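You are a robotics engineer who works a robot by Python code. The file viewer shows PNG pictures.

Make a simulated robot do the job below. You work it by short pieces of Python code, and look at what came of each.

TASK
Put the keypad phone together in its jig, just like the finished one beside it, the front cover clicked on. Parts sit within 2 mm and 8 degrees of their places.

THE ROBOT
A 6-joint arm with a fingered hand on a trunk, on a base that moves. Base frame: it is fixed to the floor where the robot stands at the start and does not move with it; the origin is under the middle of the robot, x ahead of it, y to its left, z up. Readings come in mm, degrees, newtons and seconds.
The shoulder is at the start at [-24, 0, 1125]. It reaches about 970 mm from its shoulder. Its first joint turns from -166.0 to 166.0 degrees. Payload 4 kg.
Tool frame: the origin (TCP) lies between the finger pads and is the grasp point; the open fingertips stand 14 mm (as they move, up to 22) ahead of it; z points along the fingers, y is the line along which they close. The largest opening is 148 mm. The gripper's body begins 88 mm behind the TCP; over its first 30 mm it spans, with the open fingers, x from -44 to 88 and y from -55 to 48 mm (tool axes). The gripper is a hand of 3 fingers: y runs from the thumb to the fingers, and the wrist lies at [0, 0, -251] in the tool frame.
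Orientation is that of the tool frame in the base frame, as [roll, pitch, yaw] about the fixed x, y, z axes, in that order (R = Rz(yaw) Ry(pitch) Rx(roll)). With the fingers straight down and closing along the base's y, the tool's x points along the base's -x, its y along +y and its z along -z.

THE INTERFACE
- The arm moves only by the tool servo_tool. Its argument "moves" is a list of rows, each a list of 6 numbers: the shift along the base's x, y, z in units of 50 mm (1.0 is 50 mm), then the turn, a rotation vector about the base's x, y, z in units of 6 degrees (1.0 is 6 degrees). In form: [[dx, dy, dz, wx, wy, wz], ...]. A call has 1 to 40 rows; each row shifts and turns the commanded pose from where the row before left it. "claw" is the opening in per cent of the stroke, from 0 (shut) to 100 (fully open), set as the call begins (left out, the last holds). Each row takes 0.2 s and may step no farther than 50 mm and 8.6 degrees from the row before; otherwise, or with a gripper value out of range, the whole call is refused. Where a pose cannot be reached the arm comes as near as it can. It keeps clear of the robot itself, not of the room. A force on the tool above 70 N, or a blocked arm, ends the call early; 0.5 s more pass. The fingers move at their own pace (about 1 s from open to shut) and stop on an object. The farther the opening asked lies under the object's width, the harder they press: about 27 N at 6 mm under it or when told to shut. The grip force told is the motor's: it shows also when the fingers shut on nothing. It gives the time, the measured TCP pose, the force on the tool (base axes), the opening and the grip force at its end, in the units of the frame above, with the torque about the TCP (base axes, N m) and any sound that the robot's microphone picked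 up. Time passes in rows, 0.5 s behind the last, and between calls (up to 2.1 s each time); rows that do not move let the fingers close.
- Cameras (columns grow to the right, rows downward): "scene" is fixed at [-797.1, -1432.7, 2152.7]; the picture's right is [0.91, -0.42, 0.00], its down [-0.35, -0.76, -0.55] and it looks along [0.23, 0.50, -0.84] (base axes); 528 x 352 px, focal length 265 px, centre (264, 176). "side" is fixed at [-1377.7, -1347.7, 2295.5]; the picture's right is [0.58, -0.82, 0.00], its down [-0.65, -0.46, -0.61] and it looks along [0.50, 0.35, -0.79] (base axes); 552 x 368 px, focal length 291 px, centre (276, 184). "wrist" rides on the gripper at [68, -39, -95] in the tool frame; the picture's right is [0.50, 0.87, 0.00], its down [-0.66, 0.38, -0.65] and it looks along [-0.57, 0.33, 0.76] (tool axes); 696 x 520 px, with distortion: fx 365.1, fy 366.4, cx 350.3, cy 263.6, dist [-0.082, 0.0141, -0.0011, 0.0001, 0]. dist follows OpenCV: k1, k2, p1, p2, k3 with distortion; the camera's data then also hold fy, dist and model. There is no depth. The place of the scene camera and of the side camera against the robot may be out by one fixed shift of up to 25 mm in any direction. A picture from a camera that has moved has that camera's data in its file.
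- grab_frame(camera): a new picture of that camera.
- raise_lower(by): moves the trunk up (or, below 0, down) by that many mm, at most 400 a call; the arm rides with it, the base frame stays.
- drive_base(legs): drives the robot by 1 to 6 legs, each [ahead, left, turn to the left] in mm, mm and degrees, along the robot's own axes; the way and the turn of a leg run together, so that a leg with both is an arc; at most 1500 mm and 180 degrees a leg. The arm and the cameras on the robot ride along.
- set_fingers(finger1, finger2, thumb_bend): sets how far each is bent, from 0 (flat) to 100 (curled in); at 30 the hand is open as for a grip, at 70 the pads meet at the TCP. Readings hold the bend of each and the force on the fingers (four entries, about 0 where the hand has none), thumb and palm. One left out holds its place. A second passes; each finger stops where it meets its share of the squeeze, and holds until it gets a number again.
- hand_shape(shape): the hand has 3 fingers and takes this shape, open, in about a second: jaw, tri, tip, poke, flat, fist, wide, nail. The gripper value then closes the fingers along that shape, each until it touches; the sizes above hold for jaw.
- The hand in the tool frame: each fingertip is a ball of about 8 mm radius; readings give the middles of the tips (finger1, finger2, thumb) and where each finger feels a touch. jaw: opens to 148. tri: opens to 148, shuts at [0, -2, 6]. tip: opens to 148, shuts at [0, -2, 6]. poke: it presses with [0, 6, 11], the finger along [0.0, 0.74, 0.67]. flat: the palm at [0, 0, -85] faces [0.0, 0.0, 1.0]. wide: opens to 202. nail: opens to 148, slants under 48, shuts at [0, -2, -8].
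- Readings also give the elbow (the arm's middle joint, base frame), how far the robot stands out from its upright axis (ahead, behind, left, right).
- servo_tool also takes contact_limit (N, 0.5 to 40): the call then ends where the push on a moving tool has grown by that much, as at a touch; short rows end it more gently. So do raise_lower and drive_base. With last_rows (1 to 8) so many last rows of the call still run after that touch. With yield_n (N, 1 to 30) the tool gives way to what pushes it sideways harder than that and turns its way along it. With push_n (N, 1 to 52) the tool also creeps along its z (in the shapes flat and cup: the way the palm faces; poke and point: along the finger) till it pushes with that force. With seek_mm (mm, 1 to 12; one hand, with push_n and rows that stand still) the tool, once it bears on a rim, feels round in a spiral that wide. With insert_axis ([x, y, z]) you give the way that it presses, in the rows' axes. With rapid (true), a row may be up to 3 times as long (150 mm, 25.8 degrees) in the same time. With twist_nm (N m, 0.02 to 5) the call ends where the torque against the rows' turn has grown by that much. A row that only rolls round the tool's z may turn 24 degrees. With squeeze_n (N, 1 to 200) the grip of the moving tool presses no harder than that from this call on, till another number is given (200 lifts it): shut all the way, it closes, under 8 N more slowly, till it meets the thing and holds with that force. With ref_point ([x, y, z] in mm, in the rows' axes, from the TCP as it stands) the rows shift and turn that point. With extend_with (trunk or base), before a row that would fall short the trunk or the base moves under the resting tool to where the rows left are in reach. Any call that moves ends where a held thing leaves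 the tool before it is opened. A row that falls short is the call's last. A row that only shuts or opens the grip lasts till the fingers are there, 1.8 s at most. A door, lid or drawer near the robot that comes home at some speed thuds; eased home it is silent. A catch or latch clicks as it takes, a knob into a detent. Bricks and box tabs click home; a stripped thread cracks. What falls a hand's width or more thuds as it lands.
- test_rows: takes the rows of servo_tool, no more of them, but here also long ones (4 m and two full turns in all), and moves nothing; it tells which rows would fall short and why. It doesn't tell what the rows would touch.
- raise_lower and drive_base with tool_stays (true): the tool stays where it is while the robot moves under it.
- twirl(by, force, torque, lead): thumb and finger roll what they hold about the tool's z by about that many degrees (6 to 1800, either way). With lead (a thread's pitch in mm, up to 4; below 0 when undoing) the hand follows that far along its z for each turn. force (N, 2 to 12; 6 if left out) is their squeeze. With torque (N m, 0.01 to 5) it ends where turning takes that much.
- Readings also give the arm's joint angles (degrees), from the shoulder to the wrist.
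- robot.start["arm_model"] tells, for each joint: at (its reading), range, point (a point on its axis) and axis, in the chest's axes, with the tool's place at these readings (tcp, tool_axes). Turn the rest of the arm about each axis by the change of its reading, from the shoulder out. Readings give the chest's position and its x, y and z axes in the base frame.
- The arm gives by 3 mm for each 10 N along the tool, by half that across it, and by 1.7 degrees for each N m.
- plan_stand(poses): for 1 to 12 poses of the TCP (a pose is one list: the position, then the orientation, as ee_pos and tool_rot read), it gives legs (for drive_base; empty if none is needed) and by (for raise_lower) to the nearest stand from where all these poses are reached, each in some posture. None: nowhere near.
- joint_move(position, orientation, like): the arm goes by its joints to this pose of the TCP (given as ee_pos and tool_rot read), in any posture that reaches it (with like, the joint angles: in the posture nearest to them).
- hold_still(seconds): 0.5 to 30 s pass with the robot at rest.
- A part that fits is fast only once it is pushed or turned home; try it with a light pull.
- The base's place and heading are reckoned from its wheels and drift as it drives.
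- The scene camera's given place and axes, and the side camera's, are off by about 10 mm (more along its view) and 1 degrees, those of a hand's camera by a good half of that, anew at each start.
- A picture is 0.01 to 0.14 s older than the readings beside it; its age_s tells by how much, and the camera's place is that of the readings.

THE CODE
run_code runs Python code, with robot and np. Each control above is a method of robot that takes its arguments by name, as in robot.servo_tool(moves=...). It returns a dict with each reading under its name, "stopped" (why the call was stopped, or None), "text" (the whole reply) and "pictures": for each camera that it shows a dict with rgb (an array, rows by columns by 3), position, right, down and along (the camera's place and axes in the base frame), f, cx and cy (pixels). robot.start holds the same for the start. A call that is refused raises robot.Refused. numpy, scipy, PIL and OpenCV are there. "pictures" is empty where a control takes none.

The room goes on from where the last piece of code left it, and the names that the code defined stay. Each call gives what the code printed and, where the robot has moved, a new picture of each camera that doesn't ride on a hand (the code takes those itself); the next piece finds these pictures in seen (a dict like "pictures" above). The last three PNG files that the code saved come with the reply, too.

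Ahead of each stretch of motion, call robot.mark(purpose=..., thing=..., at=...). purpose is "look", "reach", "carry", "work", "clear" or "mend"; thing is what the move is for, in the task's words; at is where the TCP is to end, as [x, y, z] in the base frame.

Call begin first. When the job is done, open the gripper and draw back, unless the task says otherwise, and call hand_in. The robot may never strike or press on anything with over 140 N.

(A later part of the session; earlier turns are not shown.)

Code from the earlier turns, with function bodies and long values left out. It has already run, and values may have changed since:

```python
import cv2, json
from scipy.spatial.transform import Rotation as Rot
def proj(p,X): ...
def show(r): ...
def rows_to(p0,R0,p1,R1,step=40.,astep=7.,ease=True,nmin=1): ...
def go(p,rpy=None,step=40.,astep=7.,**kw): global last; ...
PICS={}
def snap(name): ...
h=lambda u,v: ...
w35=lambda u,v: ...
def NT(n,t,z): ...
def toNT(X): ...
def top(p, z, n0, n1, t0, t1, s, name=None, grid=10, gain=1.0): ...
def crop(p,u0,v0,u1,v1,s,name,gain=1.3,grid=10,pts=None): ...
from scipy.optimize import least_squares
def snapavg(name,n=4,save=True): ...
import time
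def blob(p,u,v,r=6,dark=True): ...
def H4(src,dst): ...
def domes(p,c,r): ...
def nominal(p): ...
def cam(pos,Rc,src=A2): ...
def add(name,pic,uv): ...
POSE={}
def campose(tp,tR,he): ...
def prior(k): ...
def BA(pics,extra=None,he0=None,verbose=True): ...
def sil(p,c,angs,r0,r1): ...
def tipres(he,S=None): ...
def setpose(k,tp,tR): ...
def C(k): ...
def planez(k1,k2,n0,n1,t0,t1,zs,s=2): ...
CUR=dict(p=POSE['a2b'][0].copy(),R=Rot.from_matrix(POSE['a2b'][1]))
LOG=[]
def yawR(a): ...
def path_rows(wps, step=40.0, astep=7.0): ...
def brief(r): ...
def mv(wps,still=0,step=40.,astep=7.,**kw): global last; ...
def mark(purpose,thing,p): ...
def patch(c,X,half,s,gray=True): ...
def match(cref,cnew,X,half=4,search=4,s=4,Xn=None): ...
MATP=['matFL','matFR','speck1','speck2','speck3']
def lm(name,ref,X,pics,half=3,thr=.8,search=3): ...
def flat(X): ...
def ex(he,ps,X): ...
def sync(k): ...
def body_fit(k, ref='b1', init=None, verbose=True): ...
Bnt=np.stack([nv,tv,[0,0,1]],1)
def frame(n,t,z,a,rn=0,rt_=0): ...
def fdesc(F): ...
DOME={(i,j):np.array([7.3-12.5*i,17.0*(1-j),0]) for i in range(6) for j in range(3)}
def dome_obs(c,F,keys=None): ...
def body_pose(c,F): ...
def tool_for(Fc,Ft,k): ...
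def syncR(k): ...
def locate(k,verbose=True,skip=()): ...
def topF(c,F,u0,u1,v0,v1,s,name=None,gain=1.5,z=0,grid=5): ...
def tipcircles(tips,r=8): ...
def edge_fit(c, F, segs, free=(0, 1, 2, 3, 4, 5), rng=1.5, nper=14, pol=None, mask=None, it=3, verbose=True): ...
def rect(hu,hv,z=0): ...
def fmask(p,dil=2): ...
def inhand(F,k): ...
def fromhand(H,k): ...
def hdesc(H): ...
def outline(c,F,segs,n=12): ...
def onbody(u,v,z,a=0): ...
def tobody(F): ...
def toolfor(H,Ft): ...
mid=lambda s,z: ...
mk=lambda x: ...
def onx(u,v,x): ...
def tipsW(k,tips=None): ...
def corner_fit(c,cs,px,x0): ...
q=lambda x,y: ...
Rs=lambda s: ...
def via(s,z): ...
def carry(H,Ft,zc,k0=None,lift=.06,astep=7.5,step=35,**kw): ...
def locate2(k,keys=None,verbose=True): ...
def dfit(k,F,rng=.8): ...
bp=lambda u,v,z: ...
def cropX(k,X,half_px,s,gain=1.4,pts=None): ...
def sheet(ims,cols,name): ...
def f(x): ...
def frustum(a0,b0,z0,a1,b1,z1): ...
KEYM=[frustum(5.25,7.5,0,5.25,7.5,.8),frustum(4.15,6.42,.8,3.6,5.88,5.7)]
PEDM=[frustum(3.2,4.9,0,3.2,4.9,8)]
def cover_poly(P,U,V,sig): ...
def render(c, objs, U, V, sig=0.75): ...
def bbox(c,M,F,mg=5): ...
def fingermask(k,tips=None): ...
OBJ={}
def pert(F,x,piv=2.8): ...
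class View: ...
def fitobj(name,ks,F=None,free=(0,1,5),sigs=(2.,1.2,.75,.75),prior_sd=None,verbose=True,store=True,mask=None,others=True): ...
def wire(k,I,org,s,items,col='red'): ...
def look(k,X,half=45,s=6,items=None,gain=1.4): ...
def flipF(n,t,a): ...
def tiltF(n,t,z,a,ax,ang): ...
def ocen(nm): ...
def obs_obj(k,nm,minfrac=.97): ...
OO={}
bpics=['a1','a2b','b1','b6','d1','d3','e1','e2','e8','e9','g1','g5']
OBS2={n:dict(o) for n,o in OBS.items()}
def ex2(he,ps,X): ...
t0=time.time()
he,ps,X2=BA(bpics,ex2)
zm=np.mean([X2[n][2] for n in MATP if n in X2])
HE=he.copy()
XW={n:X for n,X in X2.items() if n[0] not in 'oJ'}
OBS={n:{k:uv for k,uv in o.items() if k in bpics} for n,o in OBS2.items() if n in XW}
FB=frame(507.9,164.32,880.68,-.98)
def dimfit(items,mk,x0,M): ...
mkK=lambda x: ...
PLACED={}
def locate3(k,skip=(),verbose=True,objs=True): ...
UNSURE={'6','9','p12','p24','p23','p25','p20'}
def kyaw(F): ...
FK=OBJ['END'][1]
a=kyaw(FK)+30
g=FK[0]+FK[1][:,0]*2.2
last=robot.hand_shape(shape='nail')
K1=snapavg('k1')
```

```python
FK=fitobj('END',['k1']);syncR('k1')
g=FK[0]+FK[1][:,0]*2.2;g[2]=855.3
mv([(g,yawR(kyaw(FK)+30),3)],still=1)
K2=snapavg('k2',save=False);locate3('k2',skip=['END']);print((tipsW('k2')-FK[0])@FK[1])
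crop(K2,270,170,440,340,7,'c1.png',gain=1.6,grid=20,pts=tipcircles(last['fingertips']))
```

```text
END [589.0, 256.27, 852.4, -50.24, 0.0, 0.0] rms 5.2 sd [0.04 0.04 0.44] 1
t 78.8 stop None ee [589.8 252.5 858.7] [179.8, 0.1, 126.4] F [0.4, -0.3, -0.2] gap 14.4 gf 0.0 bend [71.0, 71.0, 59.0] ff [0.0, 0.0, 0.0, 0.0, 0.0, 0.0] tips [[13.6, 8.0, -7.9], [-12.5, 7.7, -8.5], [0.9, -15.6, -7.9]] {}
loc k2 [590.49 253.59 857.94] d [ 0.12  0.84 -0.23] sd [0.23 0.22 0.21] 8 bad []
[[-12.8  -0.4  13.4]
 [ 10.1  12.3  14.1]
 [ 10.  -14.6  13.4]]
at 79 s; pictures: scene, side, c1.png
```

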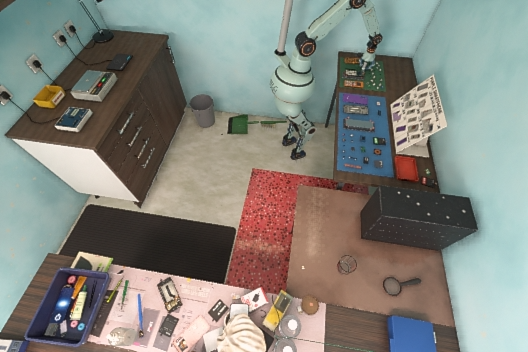

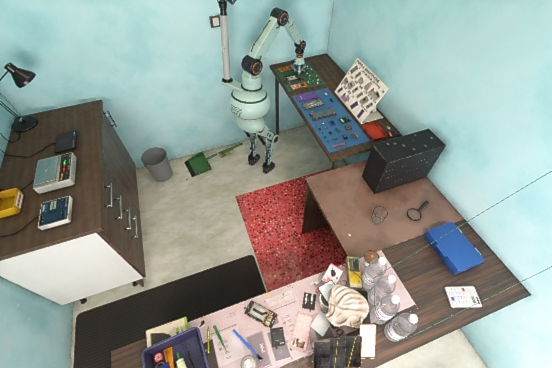

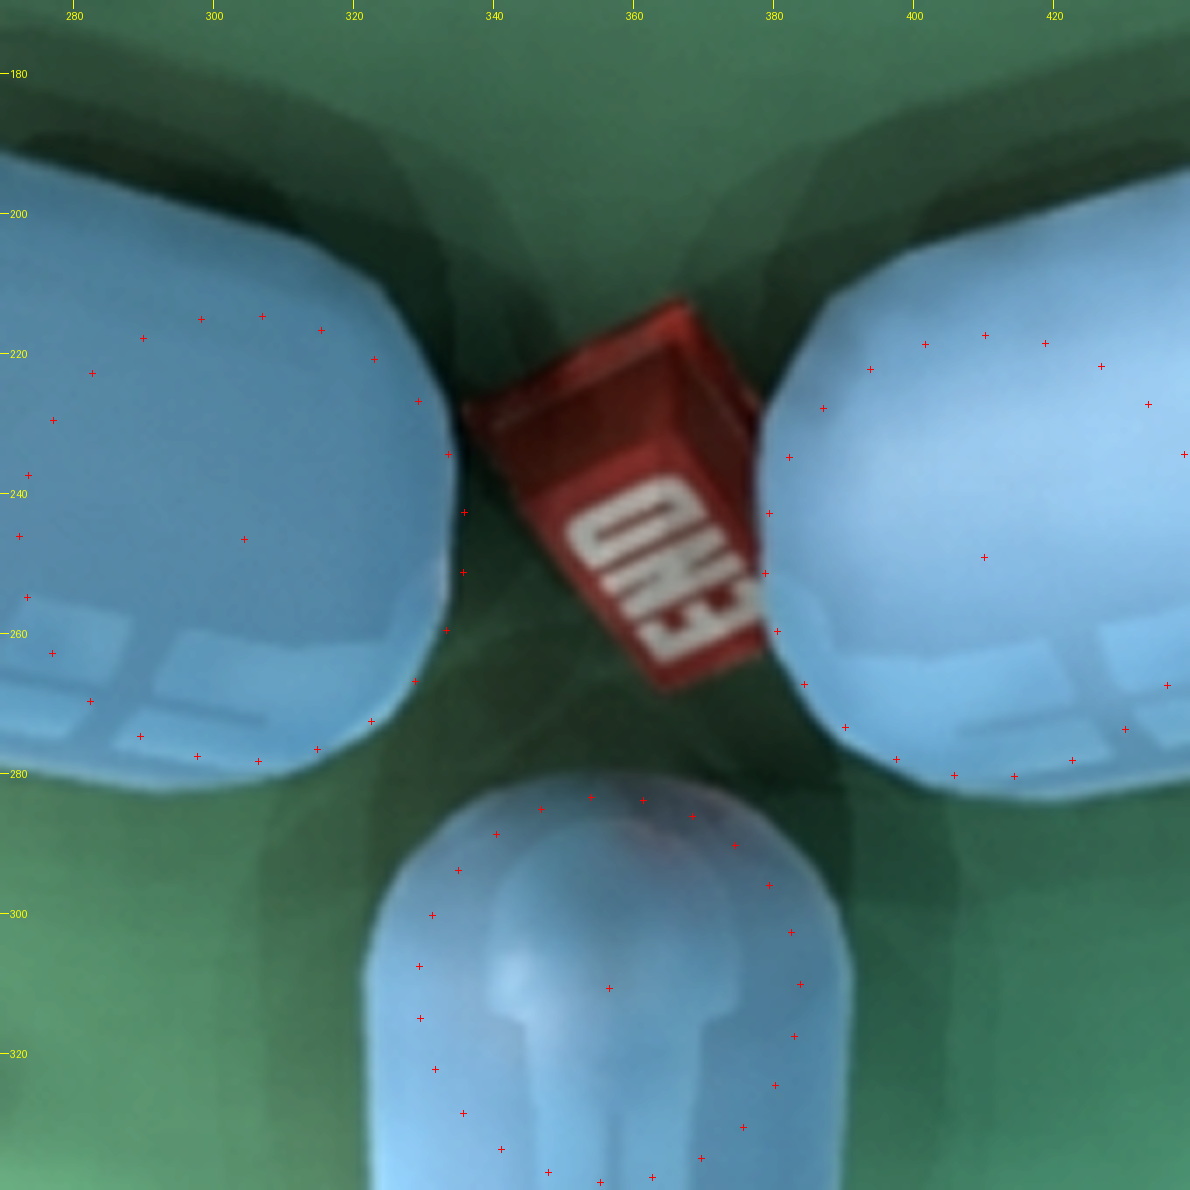

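```python
def cumcmd():
    cum=np.zeros(3);Rc=Rot.identity()
    for L in LOG:
        for r in L[4]:
            cum=cum+np.array(r[:3])*50;Rc=Rot.from_rotvec(np.array(r[3:])*6,degrees=True)*Rc
    return cum,Rc
RES=[]
cum=np.zeros(3);Rc=Rot.identity();seenk=set()
for i,L in enumerate(LOG):
    for r in L[4]:
        cum=cum+np.array(r[:3])*50;Rc=Rot.from_rotvec(np.array(r[3:])*6,degrees=True)*Rc
    ks=[k for k in POSE if 'ee' in PICS[k] and np.allclose(PICS[k]['ee'],L[2],atol=.01) and k not in seenk]
    if i>=22 and ks:
        k=ks[0];seenk.add(k);RES.append((POSE[k][0]-cum,Rc.inv()*Rot.from_matrix(POSE[k][1])))
        print(i,k,toNT(np.array(L[4])[:,:3].sum(0)*50),toNT(RES[-1][0]),(RES[0][1].inv()*RES[-1][1]).as_rotvec(degrees=True).round(2).tolist())
def upd(k,rho=.35,n=8,add=True):
    cum,Rc=cumcmd()
    if add: RES.append((POSE[k][0]-cum,Rc.inv()*Rot.from_matrix(POSE[k][1])))
    b=np.mean([r[0] for r in RES[-n:]],0);e=RES[-1][0]-b
    CUR['p']=cum+b+rho*e;CUR['R']=Rc*Rot.concatenate([r[1] for r in RES[-n:]]).mean()
    with np.printoptions(precision=2): print('resid',toNT(e))
upd('k2',add=False)
mv([(g,yawR(kyaw(FK)+30),1.5)],still=1)
K3=snapavg('k3',save=False);locate3('k3',skip=['END']);print((tipsW('k3')-FK[0])@FK[1]);upd('k3')
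```

```text
22 e7 [0. 0. 5.] [ 501.   246.8 1027.8] [0.0, 0.0, 0.0]
23 e8 [-30.4   0.8  -0.1] [ 500.7  247.4 1027.2] [0.11, 0.01, -0.09]
27 e9 [  0.   0. -20.] [ 500.4  246.6 1028. ] [-0.08, 0.06, 0.28]
29 e10 [0. 0. 0.] [ 501.9  247.2 1027.6] [0.03, 0.04, 0.21]
30 g1 [ 20.9 -96.9  32.9] [ 499.3  248.5 1027.7] [0.26, 0.14, 0.13]
31 g2 [ 2.3 -2.3 -2.4] [ 500.5  247.5 1028.3] [-0.11, -0.06, 0.26]
32 g3 [-1.3  1.6 -1.3] [ 500.8  247.3 1028.4] [0.25, -0.01, 0.16]
33 g4 [0. 0. 0.] [ 500.6  247.  1028.2] [0.28, 0.08, 0.09]
34 g5 [27.  14.5 -1.3] [ 500.7  247.3 1027. ] [0.12, 0.21, 0.18]
37 k1 [  0.   0. -32.] [ 501.1  246.2 1025.1] [0.2, -0.05, -0.21]
38 k2 [ 0.   1.5 -8.7] [ 501.2  245.2 1027.7] [-0.04, -0.16, 0.12]
resid [ 0.4  -1.82  0.22]
t 79.7 stop None ee [588.9 253.8 855.8] [179.8, 0.2, 126.9] F [0.2, -0.2, 0.2] gap 14.4 gf 0.0 bend [71.0, 71.0, 59.0] ff [0.0, 0.1, 0.1, 0.0, 0.0, 0.1] tips [[13.6, 8.0, -7.9], [-12.5, 7.7, -8.5], [0.9, -15.6, -7.9]] {}
loc k3 [590.44 254.71 855.16] d [ 0.1  -0.05 -0.85] sd [0.22 0.21 0.22] 8 bad []
[[-13.7   0.2  10.7]
 [  9.1  13.   11.3]
 [  9.2 -13.9  10.6]]
resid [ 0.3  -0.42 -0.05]
at 80 s; pictures: scene, side
```

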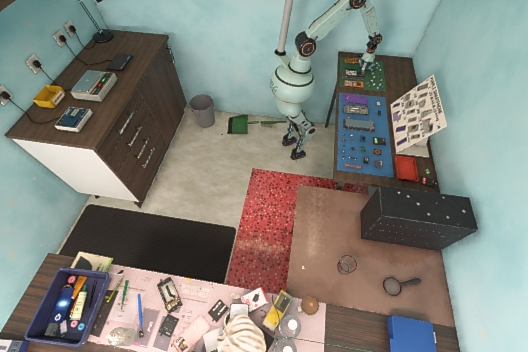

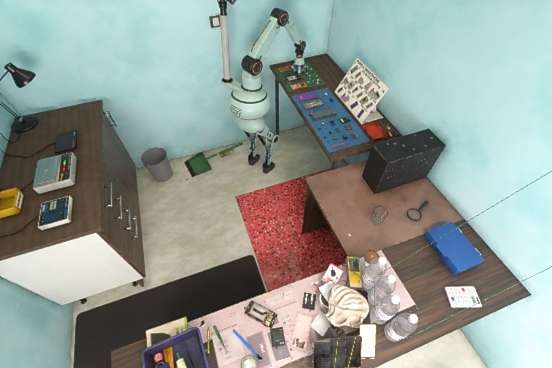

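```python
mv([],still=5,claw=2,squeeze_n=2)
K4=snapavg('k4',save=False);locate3('k4',skip=['END']);print((tipsW('k4')-FK[0])@FK[1])
F4_=fitobj('END',['k4'],store=False);F4b=fitobj('END',['k4'],F=F4_,free=range(6),sigs=(1.2,.75),prior_sd=[1,1,.5,5,5,5],store=False)
sheet([look('k4',FK[0],50,7,items=[],gain=1.9),look('k4',FK[0],50,7,items=[(KEYM,F4b)],gain=1.9)],2,'c1.png')
```

```text
t 81.3 stop None ee [588.9 253.6 856. ] [179.8, 0.2, 126.9] F [-0.7, -0.2, 0.6] gap 6.4 gf 2.2 bend [73.0, 73.0, 62.0] ff [1.3, 1.5, 0.0, 0.1, 1.4, 0.0] tips [[10.1, 6.0, -8.2], [-10.3, 5.2, -7.8], [-0.5, -10.8, -8.2]] {'mean force': [0.02, 0.07, 0.11], 'touch': [[5.6, 3.8, -1.0], [-3.7, 5.1, -0.1], [2.2, -6.3, -0.4]]}
loc k4 [590.38 254.54 855.34] d [ 0.07 -0.1  -0.87] sd [0.22 0.21 0.22] 8 bad []
[[-9.5  0.1 11.1]
 [ 8.5  9.6 10.8]
 [ 8.1 -9.2 11.1]]
END [588.87, 257.41, 852.4, -43.22, 0.0, 0.0] rms 4.1 sd [0.11 0.15 1.49] 1
END [588.17, 256.87, 852.38, -45.92, -1.19, 7.55] rms 4.0 sd [0.35 0.19 0.46 3.2  2.26 1.58] 1
at 81 s; pictures: scene, side, c1.png
```

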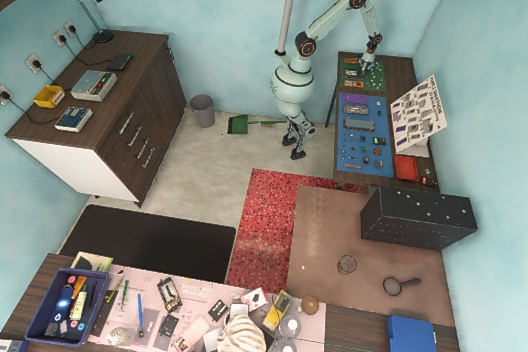

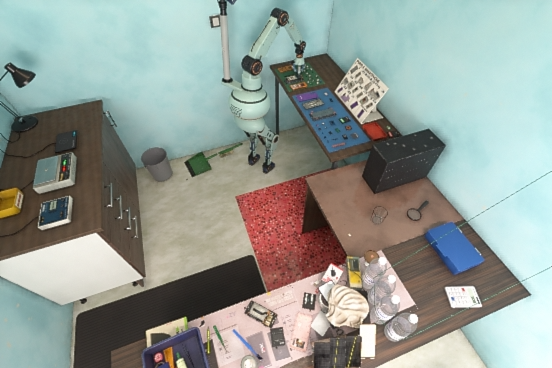

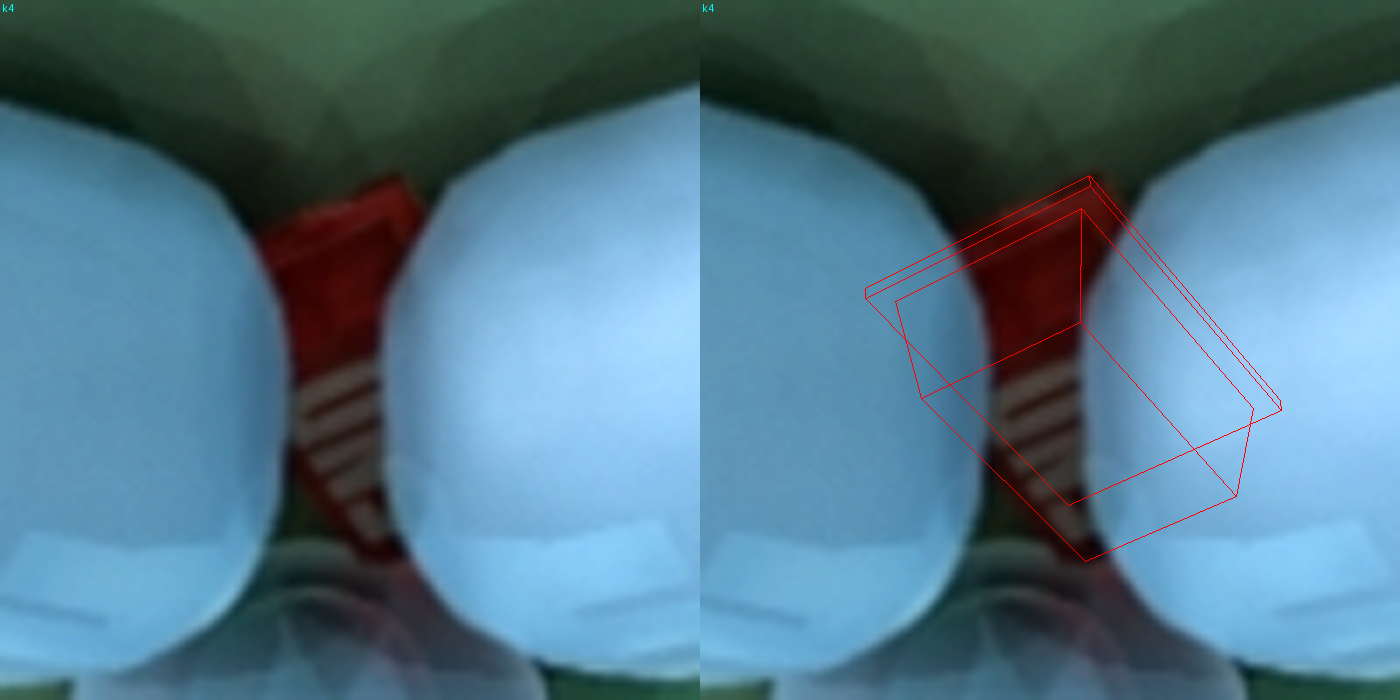

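```python
TEX={}
def maketex(nm,ks,F):
    g1=np.arange(-36,37)/10;g2=np.arange(-59,60)/10;A_,B_=np.meshgrid(g1,g2,indexing='ij')
    X=F[0]+np.stack([A_,B_,np.full_like(A_,KEYM[1][4,2])],-1).reshape(-1,3)@F[1].T
    num=np.zeros(A_.shape);den=np.zeros(A_.shape);inner=(np.abs(A_)<3.1)&(np.abs(B_)<5.4)
    for k in ks:
        c=C(k);uv=proj(c,X).reshape(A_.shape+(2,)).astype(np.float32)
        im=cv2.remap(c['rgb'].astype(np.float32).min(2),uv[...,0],uv[...,1],cv2.INTER_CUBIC)
        ok=(cv2.remap(fingermask(k).astype(np.float32),uv[...,0],uv[...,1],cv2.INTER_LINEAR)==0)&inner
        if ok.sum()<300: continue
        white=nm not in('END','CALL','OK');hi=np.percentile(im[ok],90);lo=np.percentile(im[ok],10 if not white else 3)
        t=np.clip((hi-im)/hi-.08,0,1) if white else np.clip((im-lo)/(hi-lo),0,1.2)
        num+=t*ok;den+=ok
    TEX[nm]=((num/np.maximum(den,1)).astype(np.float32),((den>0)|~inner).astype(np.float32))
def tightmask(k):
    p=PICS[k]
    if 'tm' not in p:
        im=cv2.GaussianBlur(p['rgb'].astype(np.float32),(0,0),.6);r,g,b=im[...,0],im[...,1],im[...,2]
        m=((b>1.08*g)&(b>1.22*r)).astype(np.uint8);m=cv2.morphologyEx(m,cv2.MORPH_OPEN,np.ones((3,3),np.uint8))
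        n,lab,st,_=cv2.connectedComponentsWithStats(m);m=np.isin(lab,[i for i in range(1,n) if st[i,4]>1500]).astype(np.uint8)
        p['tm']=cv2.dilate(m,np.ones((3,3),np.uint8))
    return p['tm']
class ViewT(View):
    def __init__(s,k,name,F,mg=3,others=True,mask=None):
        View.__init__(s,k,name,F,mg,others,tightmask(k) if mask is None else mask);s.name=name
        if s.ok:
            K=np.array([[s.c['f'],0,s.c['cx']],[0,s.c['fy'],s.c['cy']],[0,0,1]])
            xy=cv2.undistortPoints(np.stack([s.U,s.V],1)[:,None],K,np.array(s.c['dist'],float))[:,0]
            s.D=xy[:,:1]*s.c['right']+xy[:,1:]*s.c['down']+s.c['along']
    def res(s,F,sig=.75,upd=False):
        L,leg,sils=render(s.c,[(s.M,F)]+s.oth,s.U,s.V,sig)
        o=F[1].T@(s.c['position']-F[0]);D=s.D@F[1];P=o+D*((s.M[1][4,2]-o[2])/D[:,2])[:,None]
        mx=(P[:,1]*10+59).astype(np.float32)[None];my=(P[:,0]*10+36).astype(np.float32)[None]
        T,Vd=TEX[s.name]
        if sig>.8: T=cv2.GaussianBlur(T,(0,0),np.sqrt(sig**2-.56)*3)
        t=cv2.remap(T,mx,my,cv2.INTER_LINEAR,borderValue=0)[0]*L[(0,1,0)]
        bg=1-sum(L.values())
        if upd:
            s.cols=[k for k,v in L.items() if v.sum()>2];s.big=[k for k in s.cols if L[k].sum()>40 and k[0]==0]
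            s.leg=cv2.remap(Vd,mx,my,cv2.INTER_LINEAR,borderValue=1)[0]
            s.gu=(s.U-s.U.mean())/20;s.gv=(s.V-s.V.mean())/20
            n1=np.clip(1-np.abs(s.gv+1.2)/1.2,0,1);s.bgb=[np.exp(-((s.gv-c_)/.5)**2)*w_ for c_ in np.arange(-2,2.1,.8) for w_ in (1,s.gu)]
        A=np.stack([L[k] for k in s.cols]+[L[k]*s.gv for k in s.big]+[t,t*s.gv,bg]+[bg*b for b in s.bgb],1)
        for it in range(3 if upd else 1):
            w=s.w*s.leg;Aw=A*w[:,None];co=np.linalg.solve(Aw.T@Aw+2e-2*np.eye(A.shape[1]),Aw.T@(s.I*w[:,None]));r=A@co-s.I
            if upd: s.w=1/np.sqrt(1+(np.linalg.norm(r,axis=1)/18)**2)
        s.pred=A@co
        return (r*(s.w*s.leg)[:,None]).ravel()
def fitT(name,k,F,free=(0,1,5),prior_sd=(1.5,1.5,.4,4,4,10),sigs=(1.6,1.,.75,.75),others=False,mask=None,verbose=True):
    tot=np.zeros(6);free=list(free)
    for sig in sigs:
        v=ViewT(k,name,F,mg=3+sig,others=others,mask=mask)
        if sig>.8:
            m=(1-(tightmask(k) if mask is None else mask)).astype(np.float32);sg_=np.sqrt(sig**2-.56)
            im=cv2.GaussianBlur(v.c['rgb'].astype(np.float32)*m[...,None],(0,0),sg_)/np.maximum(cv2.GaussianBlur(m,(0,0),sg_),1e-3)[...,None];v.I=im[v.V.astype(int),v.U.astype(int)].astype(float)
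        for it in range(4):
            r0=v.res(F,sig,upd=True);J=[]
            for j in free:
                x=np.zeros(6);x[j]=.03 if j<3 else .3;J.append((v.res(pert(F,x),sig)-r0)/x[j])
            J=np.array(J).T;s2=(r0**2).mean()*12;P=np.diag(1/np.array(prior_sd,float)[free]**2)
            Hh=J.T@J/s2+P;x=np.zeros(6);x[free]=-np.linalg.solve(Hh,J.T@r0/s2+P@tot[free])
            x*=min(1,.6/max(np.abs(x[:3]).max(),np.abs(x[3:]).max()/8,1e-9));F=pert(F,x);tot+=x
            if np.abs(x[:3]).max()<.01 and np.abs(x[3:]).max()<.1: break
    if verbose:
      with np.printoptions(precision=2): print('fitT',name,k,fdesc(F),'rms',np.sqrt((r0**2).mean()).round(1),'sd',np.sqrt(np.diag(np.linalg.inv(Hh))))
    return F
F3_=fitobj('END',['k3'],store=False);maketex('END',['k3'],F3_)
F4_=fitT('END','k4',F3_);F4b=fitT('END','k4',F4_,free=range(6))
sheet([look('k4',FK[0],50,7,items=[(KEYM,F4_)],gain=2.5),look('k4',FK[0],50,7,items=[(KEYM,F4b)],gain=2.5)],2,'c1.png')
```

```text
END [589.03, 256.28, 852.4, -49.93, 0.0, 0.0] rms 5.2 sd [0.03 0.02 0.34] 1
fitT END k4 [588.98, 256.79, 852.4, -49.76, 0.0, 0.0] rms 3.1 sd [0.03 0.03 0.42]
fitT END k4 [588.97, 256.78, 852.21, -48.89, 0.29, 1.92] rms 3.0 sd [0.21 0.07 0.25 1.01 0.79 0.54]
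at 81 s; pictures: c1.png
```

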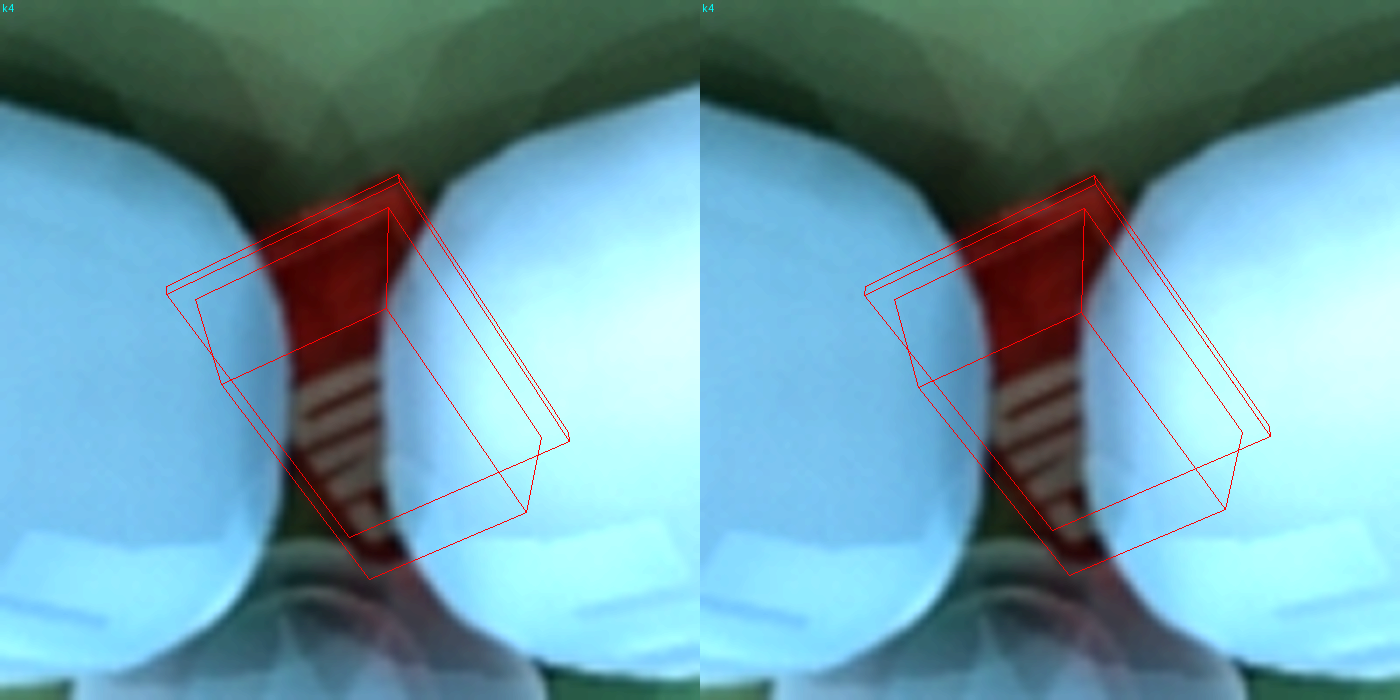

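```python
HK=inhand(F4_,'k4');print(hdesc(HK))
def pocket(i,j,z=0): return onbody(DOME[(i,j)][0],DOME[(i,j)][1],z)
mark('carry','END key',toolfor(HK,pocket(1,2))[0])
mv([(CUR['p']+[0,0,6],CUR['R'],3)],still=3)
K5=snapavg('k5',save=False);locate3('k5',skip=['END']);upd('k5')
F5_=fitT('END','k5',fromhand(HK,'k5'),free=range(6));print(hdesc(inhand(F5_,'k5')))
sheet([look('k4',FK[0],50,7,items=[],gain=2.),look('k5',F5_[0],50,7,items=[(KEYM,fromhand(HK,'k5'))],gain=2.)],2,'c1.png')
```

```text
[2.09, 1.61, 2.94, -29.59, -0.27, 0.11]
t 82.4 stop None ee [590.2 254.1 860.4] [179.8, 0.2, 126.9] F [0.5, -0.3, 0.2] gap 6.2 gf 1.7 bend [73.0, 73.0, 62.0] ff [1.3, 1.5, 0.1, 0.0, 1.1, 0.0] tips [[10.1, 6.0, -8.2], [-10.3, 5.2, -7.8], [-0.5, -10.8, -8.2]] {'mean force': [0.29, 0.17, 0.05], 'touch': [[5.9, 4.4, 0.2], [-4.2, 5.3, 0.4], [1.8, -6.6, 0.1]]}
loc k5 [590.43 255.03 859.85] d [-0.37  0.61 -0.48] sd [0.24 0.22 0.22] 8 bad []
resid [ 0.09  0.1  -1.16]
fitT END k5 [588.39, 257.18, 857.27, -50.29, 0.53, 2.13] rms 2.9 sd [0.19 0.05 0.24 1.09 0.73 0.58]
[2.66, 1.3, 2.58, -30.28, -0.49, 2.29]
at 82 s; pictures: scene, side, c1.png
```

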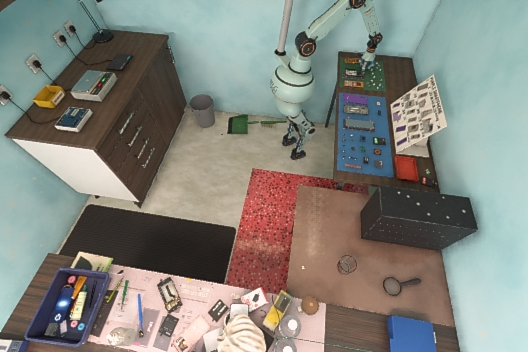

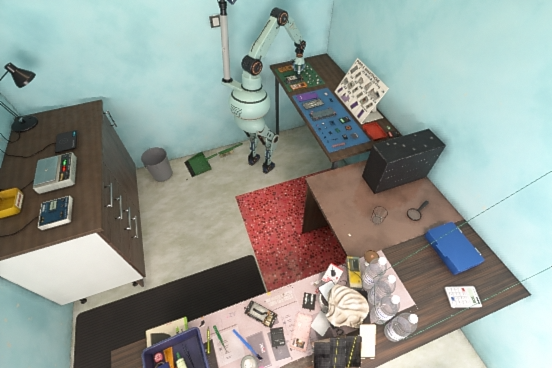

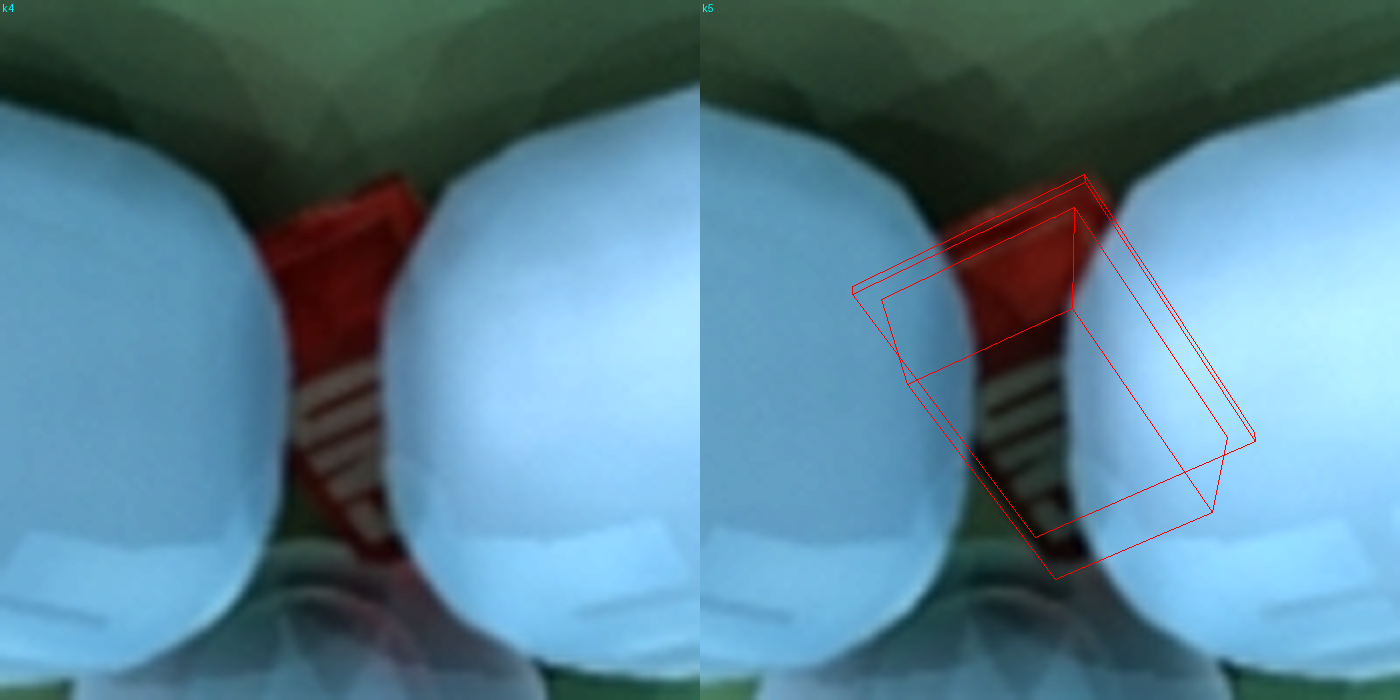

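```python
carry(HK,pocket(1,2,4),897,still=1)
def keyrel(F,i,j):
    G=pocket(i,j);return np.r_[G[1].T@(F[0]-G[0]),Rot.from_matrix(G[1].T@F[1]).as_euler('zxy',degrees=True)]
K6=snapavg('k6');locate3('k6',skip=['END']);upd('k6')
F6_=fitT('END','k6',fromhand(HK,'k6'),free=range(6),prior_sd=(.3,.3,.2,2,2,3),sigs=(1,.75));print(hdesc(inhand(F6_,'k6')))
with np.printoptions(precision=2): print(keyrel(F6_,1,2),keyrel(fromhand(HK,'k6'),1,2))
sheet([look('k6',F6_[0],50,7,items=[],gain=1.6),look('k6',F6_[0],50,7,items=[(KEYM,fromhand(HK,'k6'))],gain=1.6)],2,'c1.png')
```

```text
t 85.5 stop None ee [504.1 146.5 889.4] [179.6, 0.0, 175.5] F [-0.4, -0.3, 0.1] gap 6.2 gf 2.0 bend [73.0, 73.0, 62.0] ff [1.4, 1.5, 0.2, 0.0, 1.1, 0.0] tips [[10.1, 6.0, -8.2], [-10.3, 5.2, -7.8], [-0.5, -10.8, -8.2]] {'touch': [[5.3, 4.5, 0.1], [-3.3, 4.1, 0.5], [2.0, -5.4, 0.3]]}
loc k6 [504.88 146.91 888.35] d [ 0.51 -0.36 -0.08] sd [0.04 0.09 0.12] 22 bad ['p04', '2']
resid [-0.13  0.07  0.41]
fitT END k6 [502.24, 147.26, 885.31, -2.24, 0.66, 1.33] rms 4.7 sd [0.06 0.08 0.12 0.33 0.77 0.41]
[2.14, 1.56, 3.06, -30.72, 0.97, 0.66]
[-0.17 -0.15  4.63 -1.26  0.63  1.34] [-0.15 -0.08  4.75 -0.13 -0.18  0.25]
at 86 s; pictures: scene, side, k6.png, c1.png
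```

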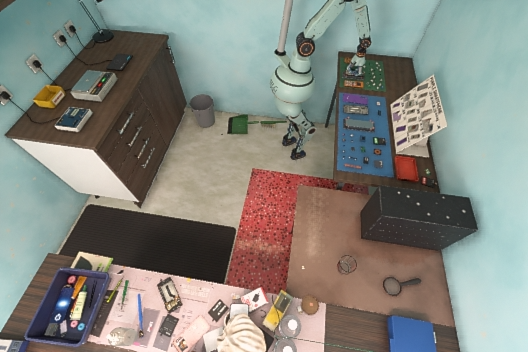

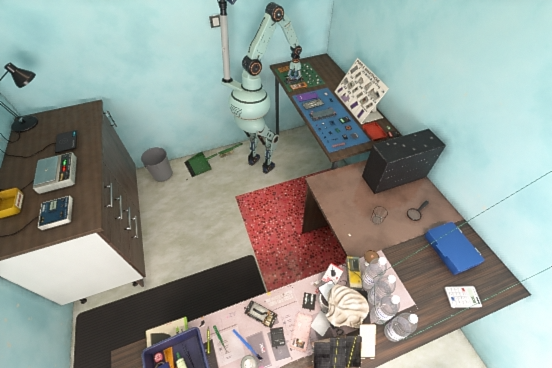

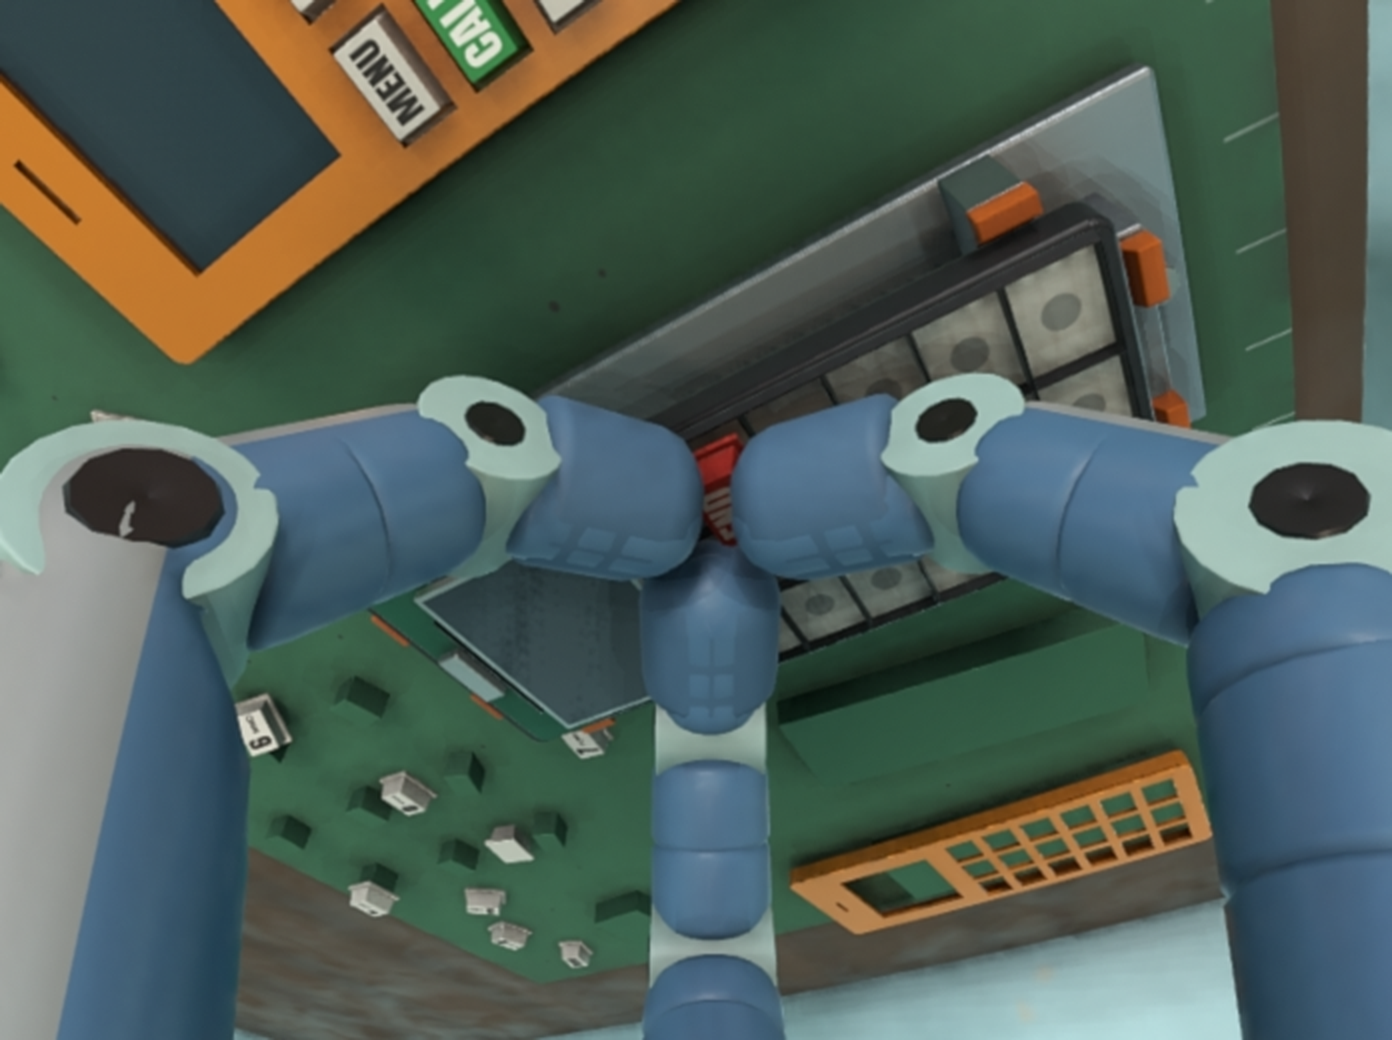

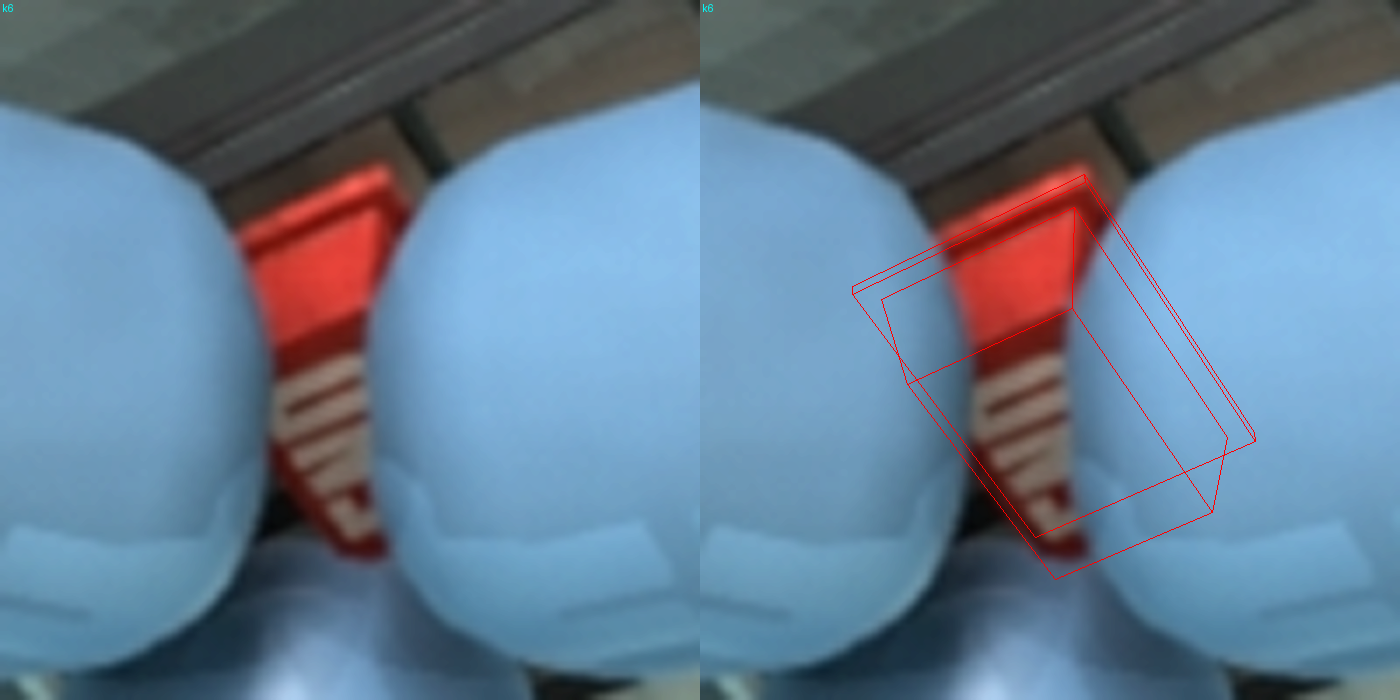

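```python
p1,R1=toolfor(HK,pocket(1,2,.9))
mv([(p1,R1,1.5)],still=1)
K7=snapavg('k7',save=False);locate3('k7',skip=['END']);upd('k7')
F7_=fitT('END','k7',fromhand(HK,'k7'),free=range(6),prior_sd=(.3,.3,.2,2,2,3),sigs=(1,.75));print(hdesc(inhand(F7_,'k7')))
with np.printoptions(precision=2): print(keyrel(F7_,1,2),keyrel(fromhand(HK,'k7'),1,2))
sheet([look('k7',F7_[0],50,7,items=[],gain=1.6),look('k7',F7_[0],50,7,items=[(KEYM,fromhand(HK,'k7'))],gain=1.6)],2,'c1.png')
```

```text
t 86.6 stop None ee [503.4 145.9 885.1] [179.7, 0.0, 175.5] F [0.9, 0.8, 1.5] gap 6.2 gf 2.2 bend [73.0, 73.0, 62.0] ff [2.1, 1.6, 0.0, 0.1, 1.4, 0.2] tips [[10.1, 6.0, -8.2], [-10.3, 5.2, -7.8], [-0.5, -10.8, -8.2]] {'touch': [[5.0, 3.1, -1.4], [-3.7, 4.7, -0.1], [1.6, -5.7, 0.0]]}
loc k7 [504.04 146.83 885.12] d [ 0.55  0.08 -0.05] sd [0.04 0.09 0.12] 20 bad ['7', 'p04']
resid [-0.9  -0.03  0.81]
fitT END k7 [501.41, 147.28, 882.05, -2.7, -0.31, 6.41] rms 4.7 sd [0.06 0.08 0.13 0.36 0.74 0.36]
[2.09, 1.63, 3.08, -31.01, 2.6, 5.58]
[-0.99 -0.15  1.37 -1.73 -0.42  6.41] [-0.99 -0.17  1.51 -0.16 -0.24  0.23]
at 87 s; pictures: scene, side, c1.png
```

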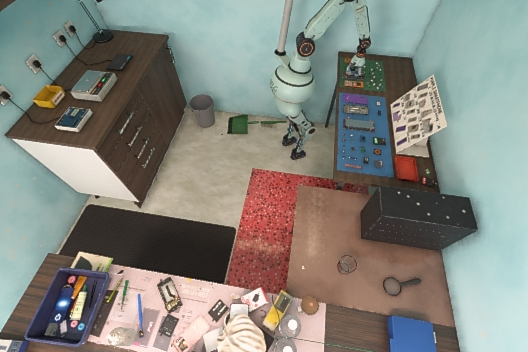

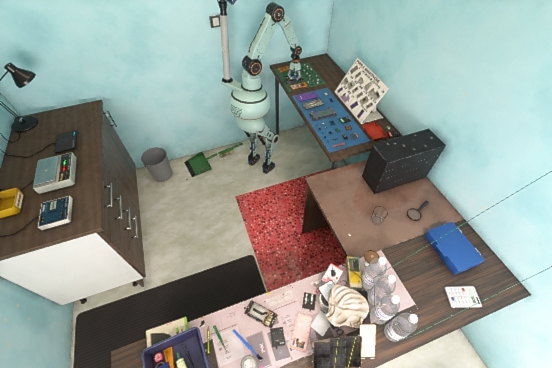

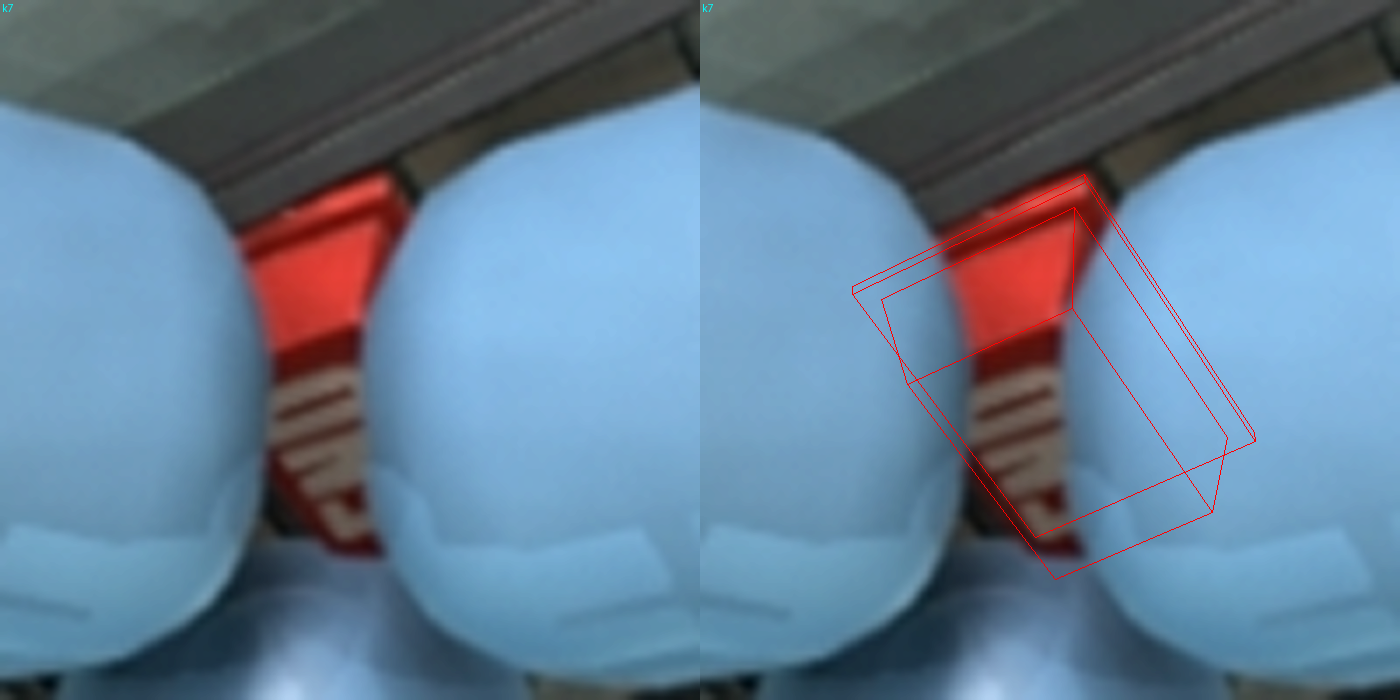

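```python
CUR['p']=POSE['k7'][0].copy()
mv([(CUR['p']+FB[1]@np.array([1.0,.15,0]),CUR['R'],1.5)],still=1)
K8=snapavg('k8',save=False);locate3('k8',skip=['END']);upd('k8')
F8_=fitT('END','k8',fromhand(inhand(F7_,'k7'),'k8'),free=range(6),prior_sd=(.5,.5,.3,4,4,3),sigs=(1,.75));print(hdesc(inhand(F8_,'k8')))
with np.printoptions(precision=2): print(keyrel(F8_,1,2),keyrel(fromhand(HK,'k8'),1,2))
sheet([look('k8',F8_[0],50,7,items=[],gain=1.6),look('k8',F8_[0],50,7,items=[(KEYM,pocket(1,2,.4))],gain=1.6)],2,'c1.png')
```

```text
t 87.2 stop None ee [504.7 147.3 884.7] [179.7, 0.0, 175.5] F [-0.2, 0.3, 1.8] gap 6.1 gf 1.8 bend [73.0, 73.0, 62.0] ff [2.1, 1.5, 0.1, 0.0, 1.3, 0.1] tips [[10.1, 6.0, -8.2], [-10.3, 5.2, -7.8], [-0.5, -10.8, -8.2]] {'touch': [[4.4, 3.8, -0.4], [-4.0, 4.0, -0.7], [1.8, -5.7, 0.7]]}
loc k8 [505.19 147.6  884.18] d [-0.02  0.07 -0.35] sd [0.04 0.09 0.12] 22 bad ['7', 'p04']
resid [-0.68  0.58  0.01]
fitT END k8 [502.48, 148.26, 880.93, -2.23, 0.65, 6.98] rms 4.7 sd [0.09 0.12 0.18 0.4  0.86 0.41]
[2.06, 1.86, 3.26, -30.54, 3.72, 5.62]
[ 0.06  0.85  0.25 -1.25  0.53  6.99] [ 0.15  0.61  0.57 -0.15 -0.24  0.23]
at 87 s; pictures: scene, side, c1.png
```

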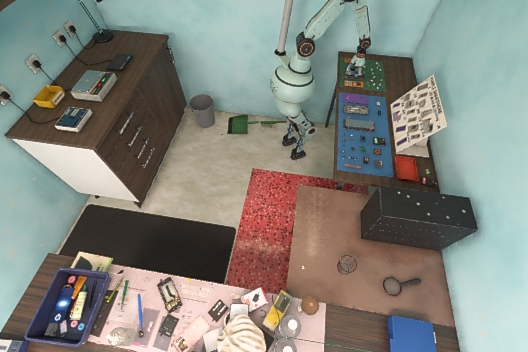

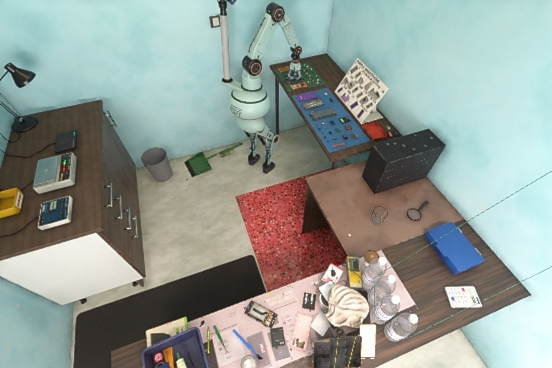

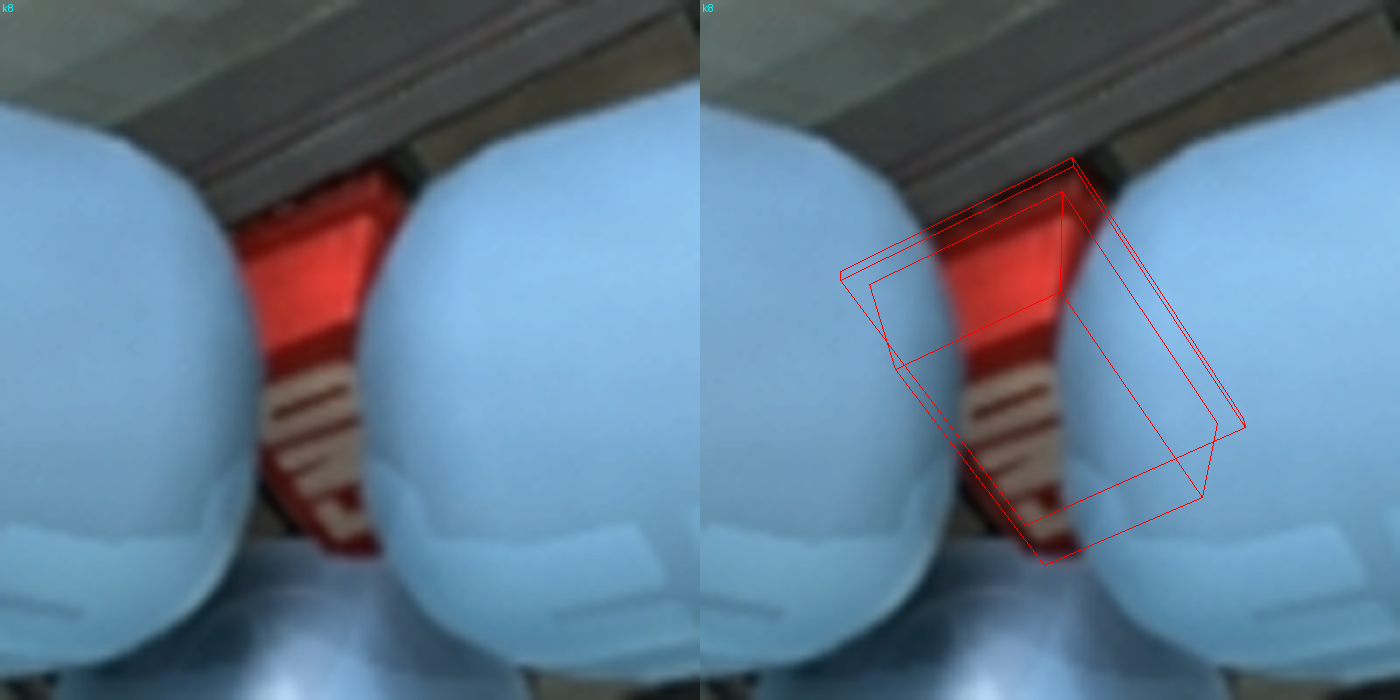

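```python
mark('clear','END key',CUR['p']+[0,0,15])
mv([],still=2,claw=10)
mv([(CUR['p']+[0,0,14],CUR['R'],7)])
K9=snapavg('k9',save=False);OBJ['END']=(KEYM,pocket(1,2,.3));PLACED['END']=(1,2);locate3('k9',skip=['END']);upd('k9')
F9_=fitT('END','k9',pocket(1,2,.3),free=range(6),prior_sd=(1,1,.5,6,6,5))
with np.printoptions(precision=2): print(keyrel(F9_,1,2))
sheet([look('k9',F9_[0],50,7,items=[],gain=1.6),look('k9',F9_[0],50,7,items=[(KEYM,F9_)],gain=1.6)],2,'c1.png')
```

```text
t 88.4 stop None ee [504.9 147.1 884.2] [179.7, 0.0, 175.4] F [0.4, 0.6, -0.5] gap 14.1 gf 0.1 bend [71.0, 71.0, 60.0] ff [0.0, 0.0, 0.1, 0.0, 0.1, 0.1] tips [[13.1, 6.8, -8.0], [-13.6, 6.3, -7.6], [0.2, -14.9, -8.4]] {'mean force': [-0.17, -0.15, 0.36]}
t 89.3 stop None ee [506.5 148.3 897.4] [179.7, 0.1, 175.4] F [-0.9, -0.2, -1.1] gap 14.1 gf 0.1 bend [71.0, 71.0, 60.0] ff [0.0, 0.0, 0.0, 0.0, 0.1, 0.0] tips [[13.1, 6.8, -8.0], [-13.6, 6.3, -7.6], [0.2, -14.9, -8.4]] {}
loc k9 [506.63 147.75 896.86] d [-1.04 -0.09 -0.37] sd [0.04 0.08 0.12] 22 bad []
resid [ 0.66  0.74 -1.14]
fitT END k9 [502.72, 147.13, 881.33, -3.02, -0.73, -1.37] rms 6.0 sd [0.04 0.07 0.11 0.23 0.35 0.19]
[ 0.31 -0.27  0.65 -2.04 -0.71 -1.38]
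at 89 s; pictures: scene, side, c1.png
```

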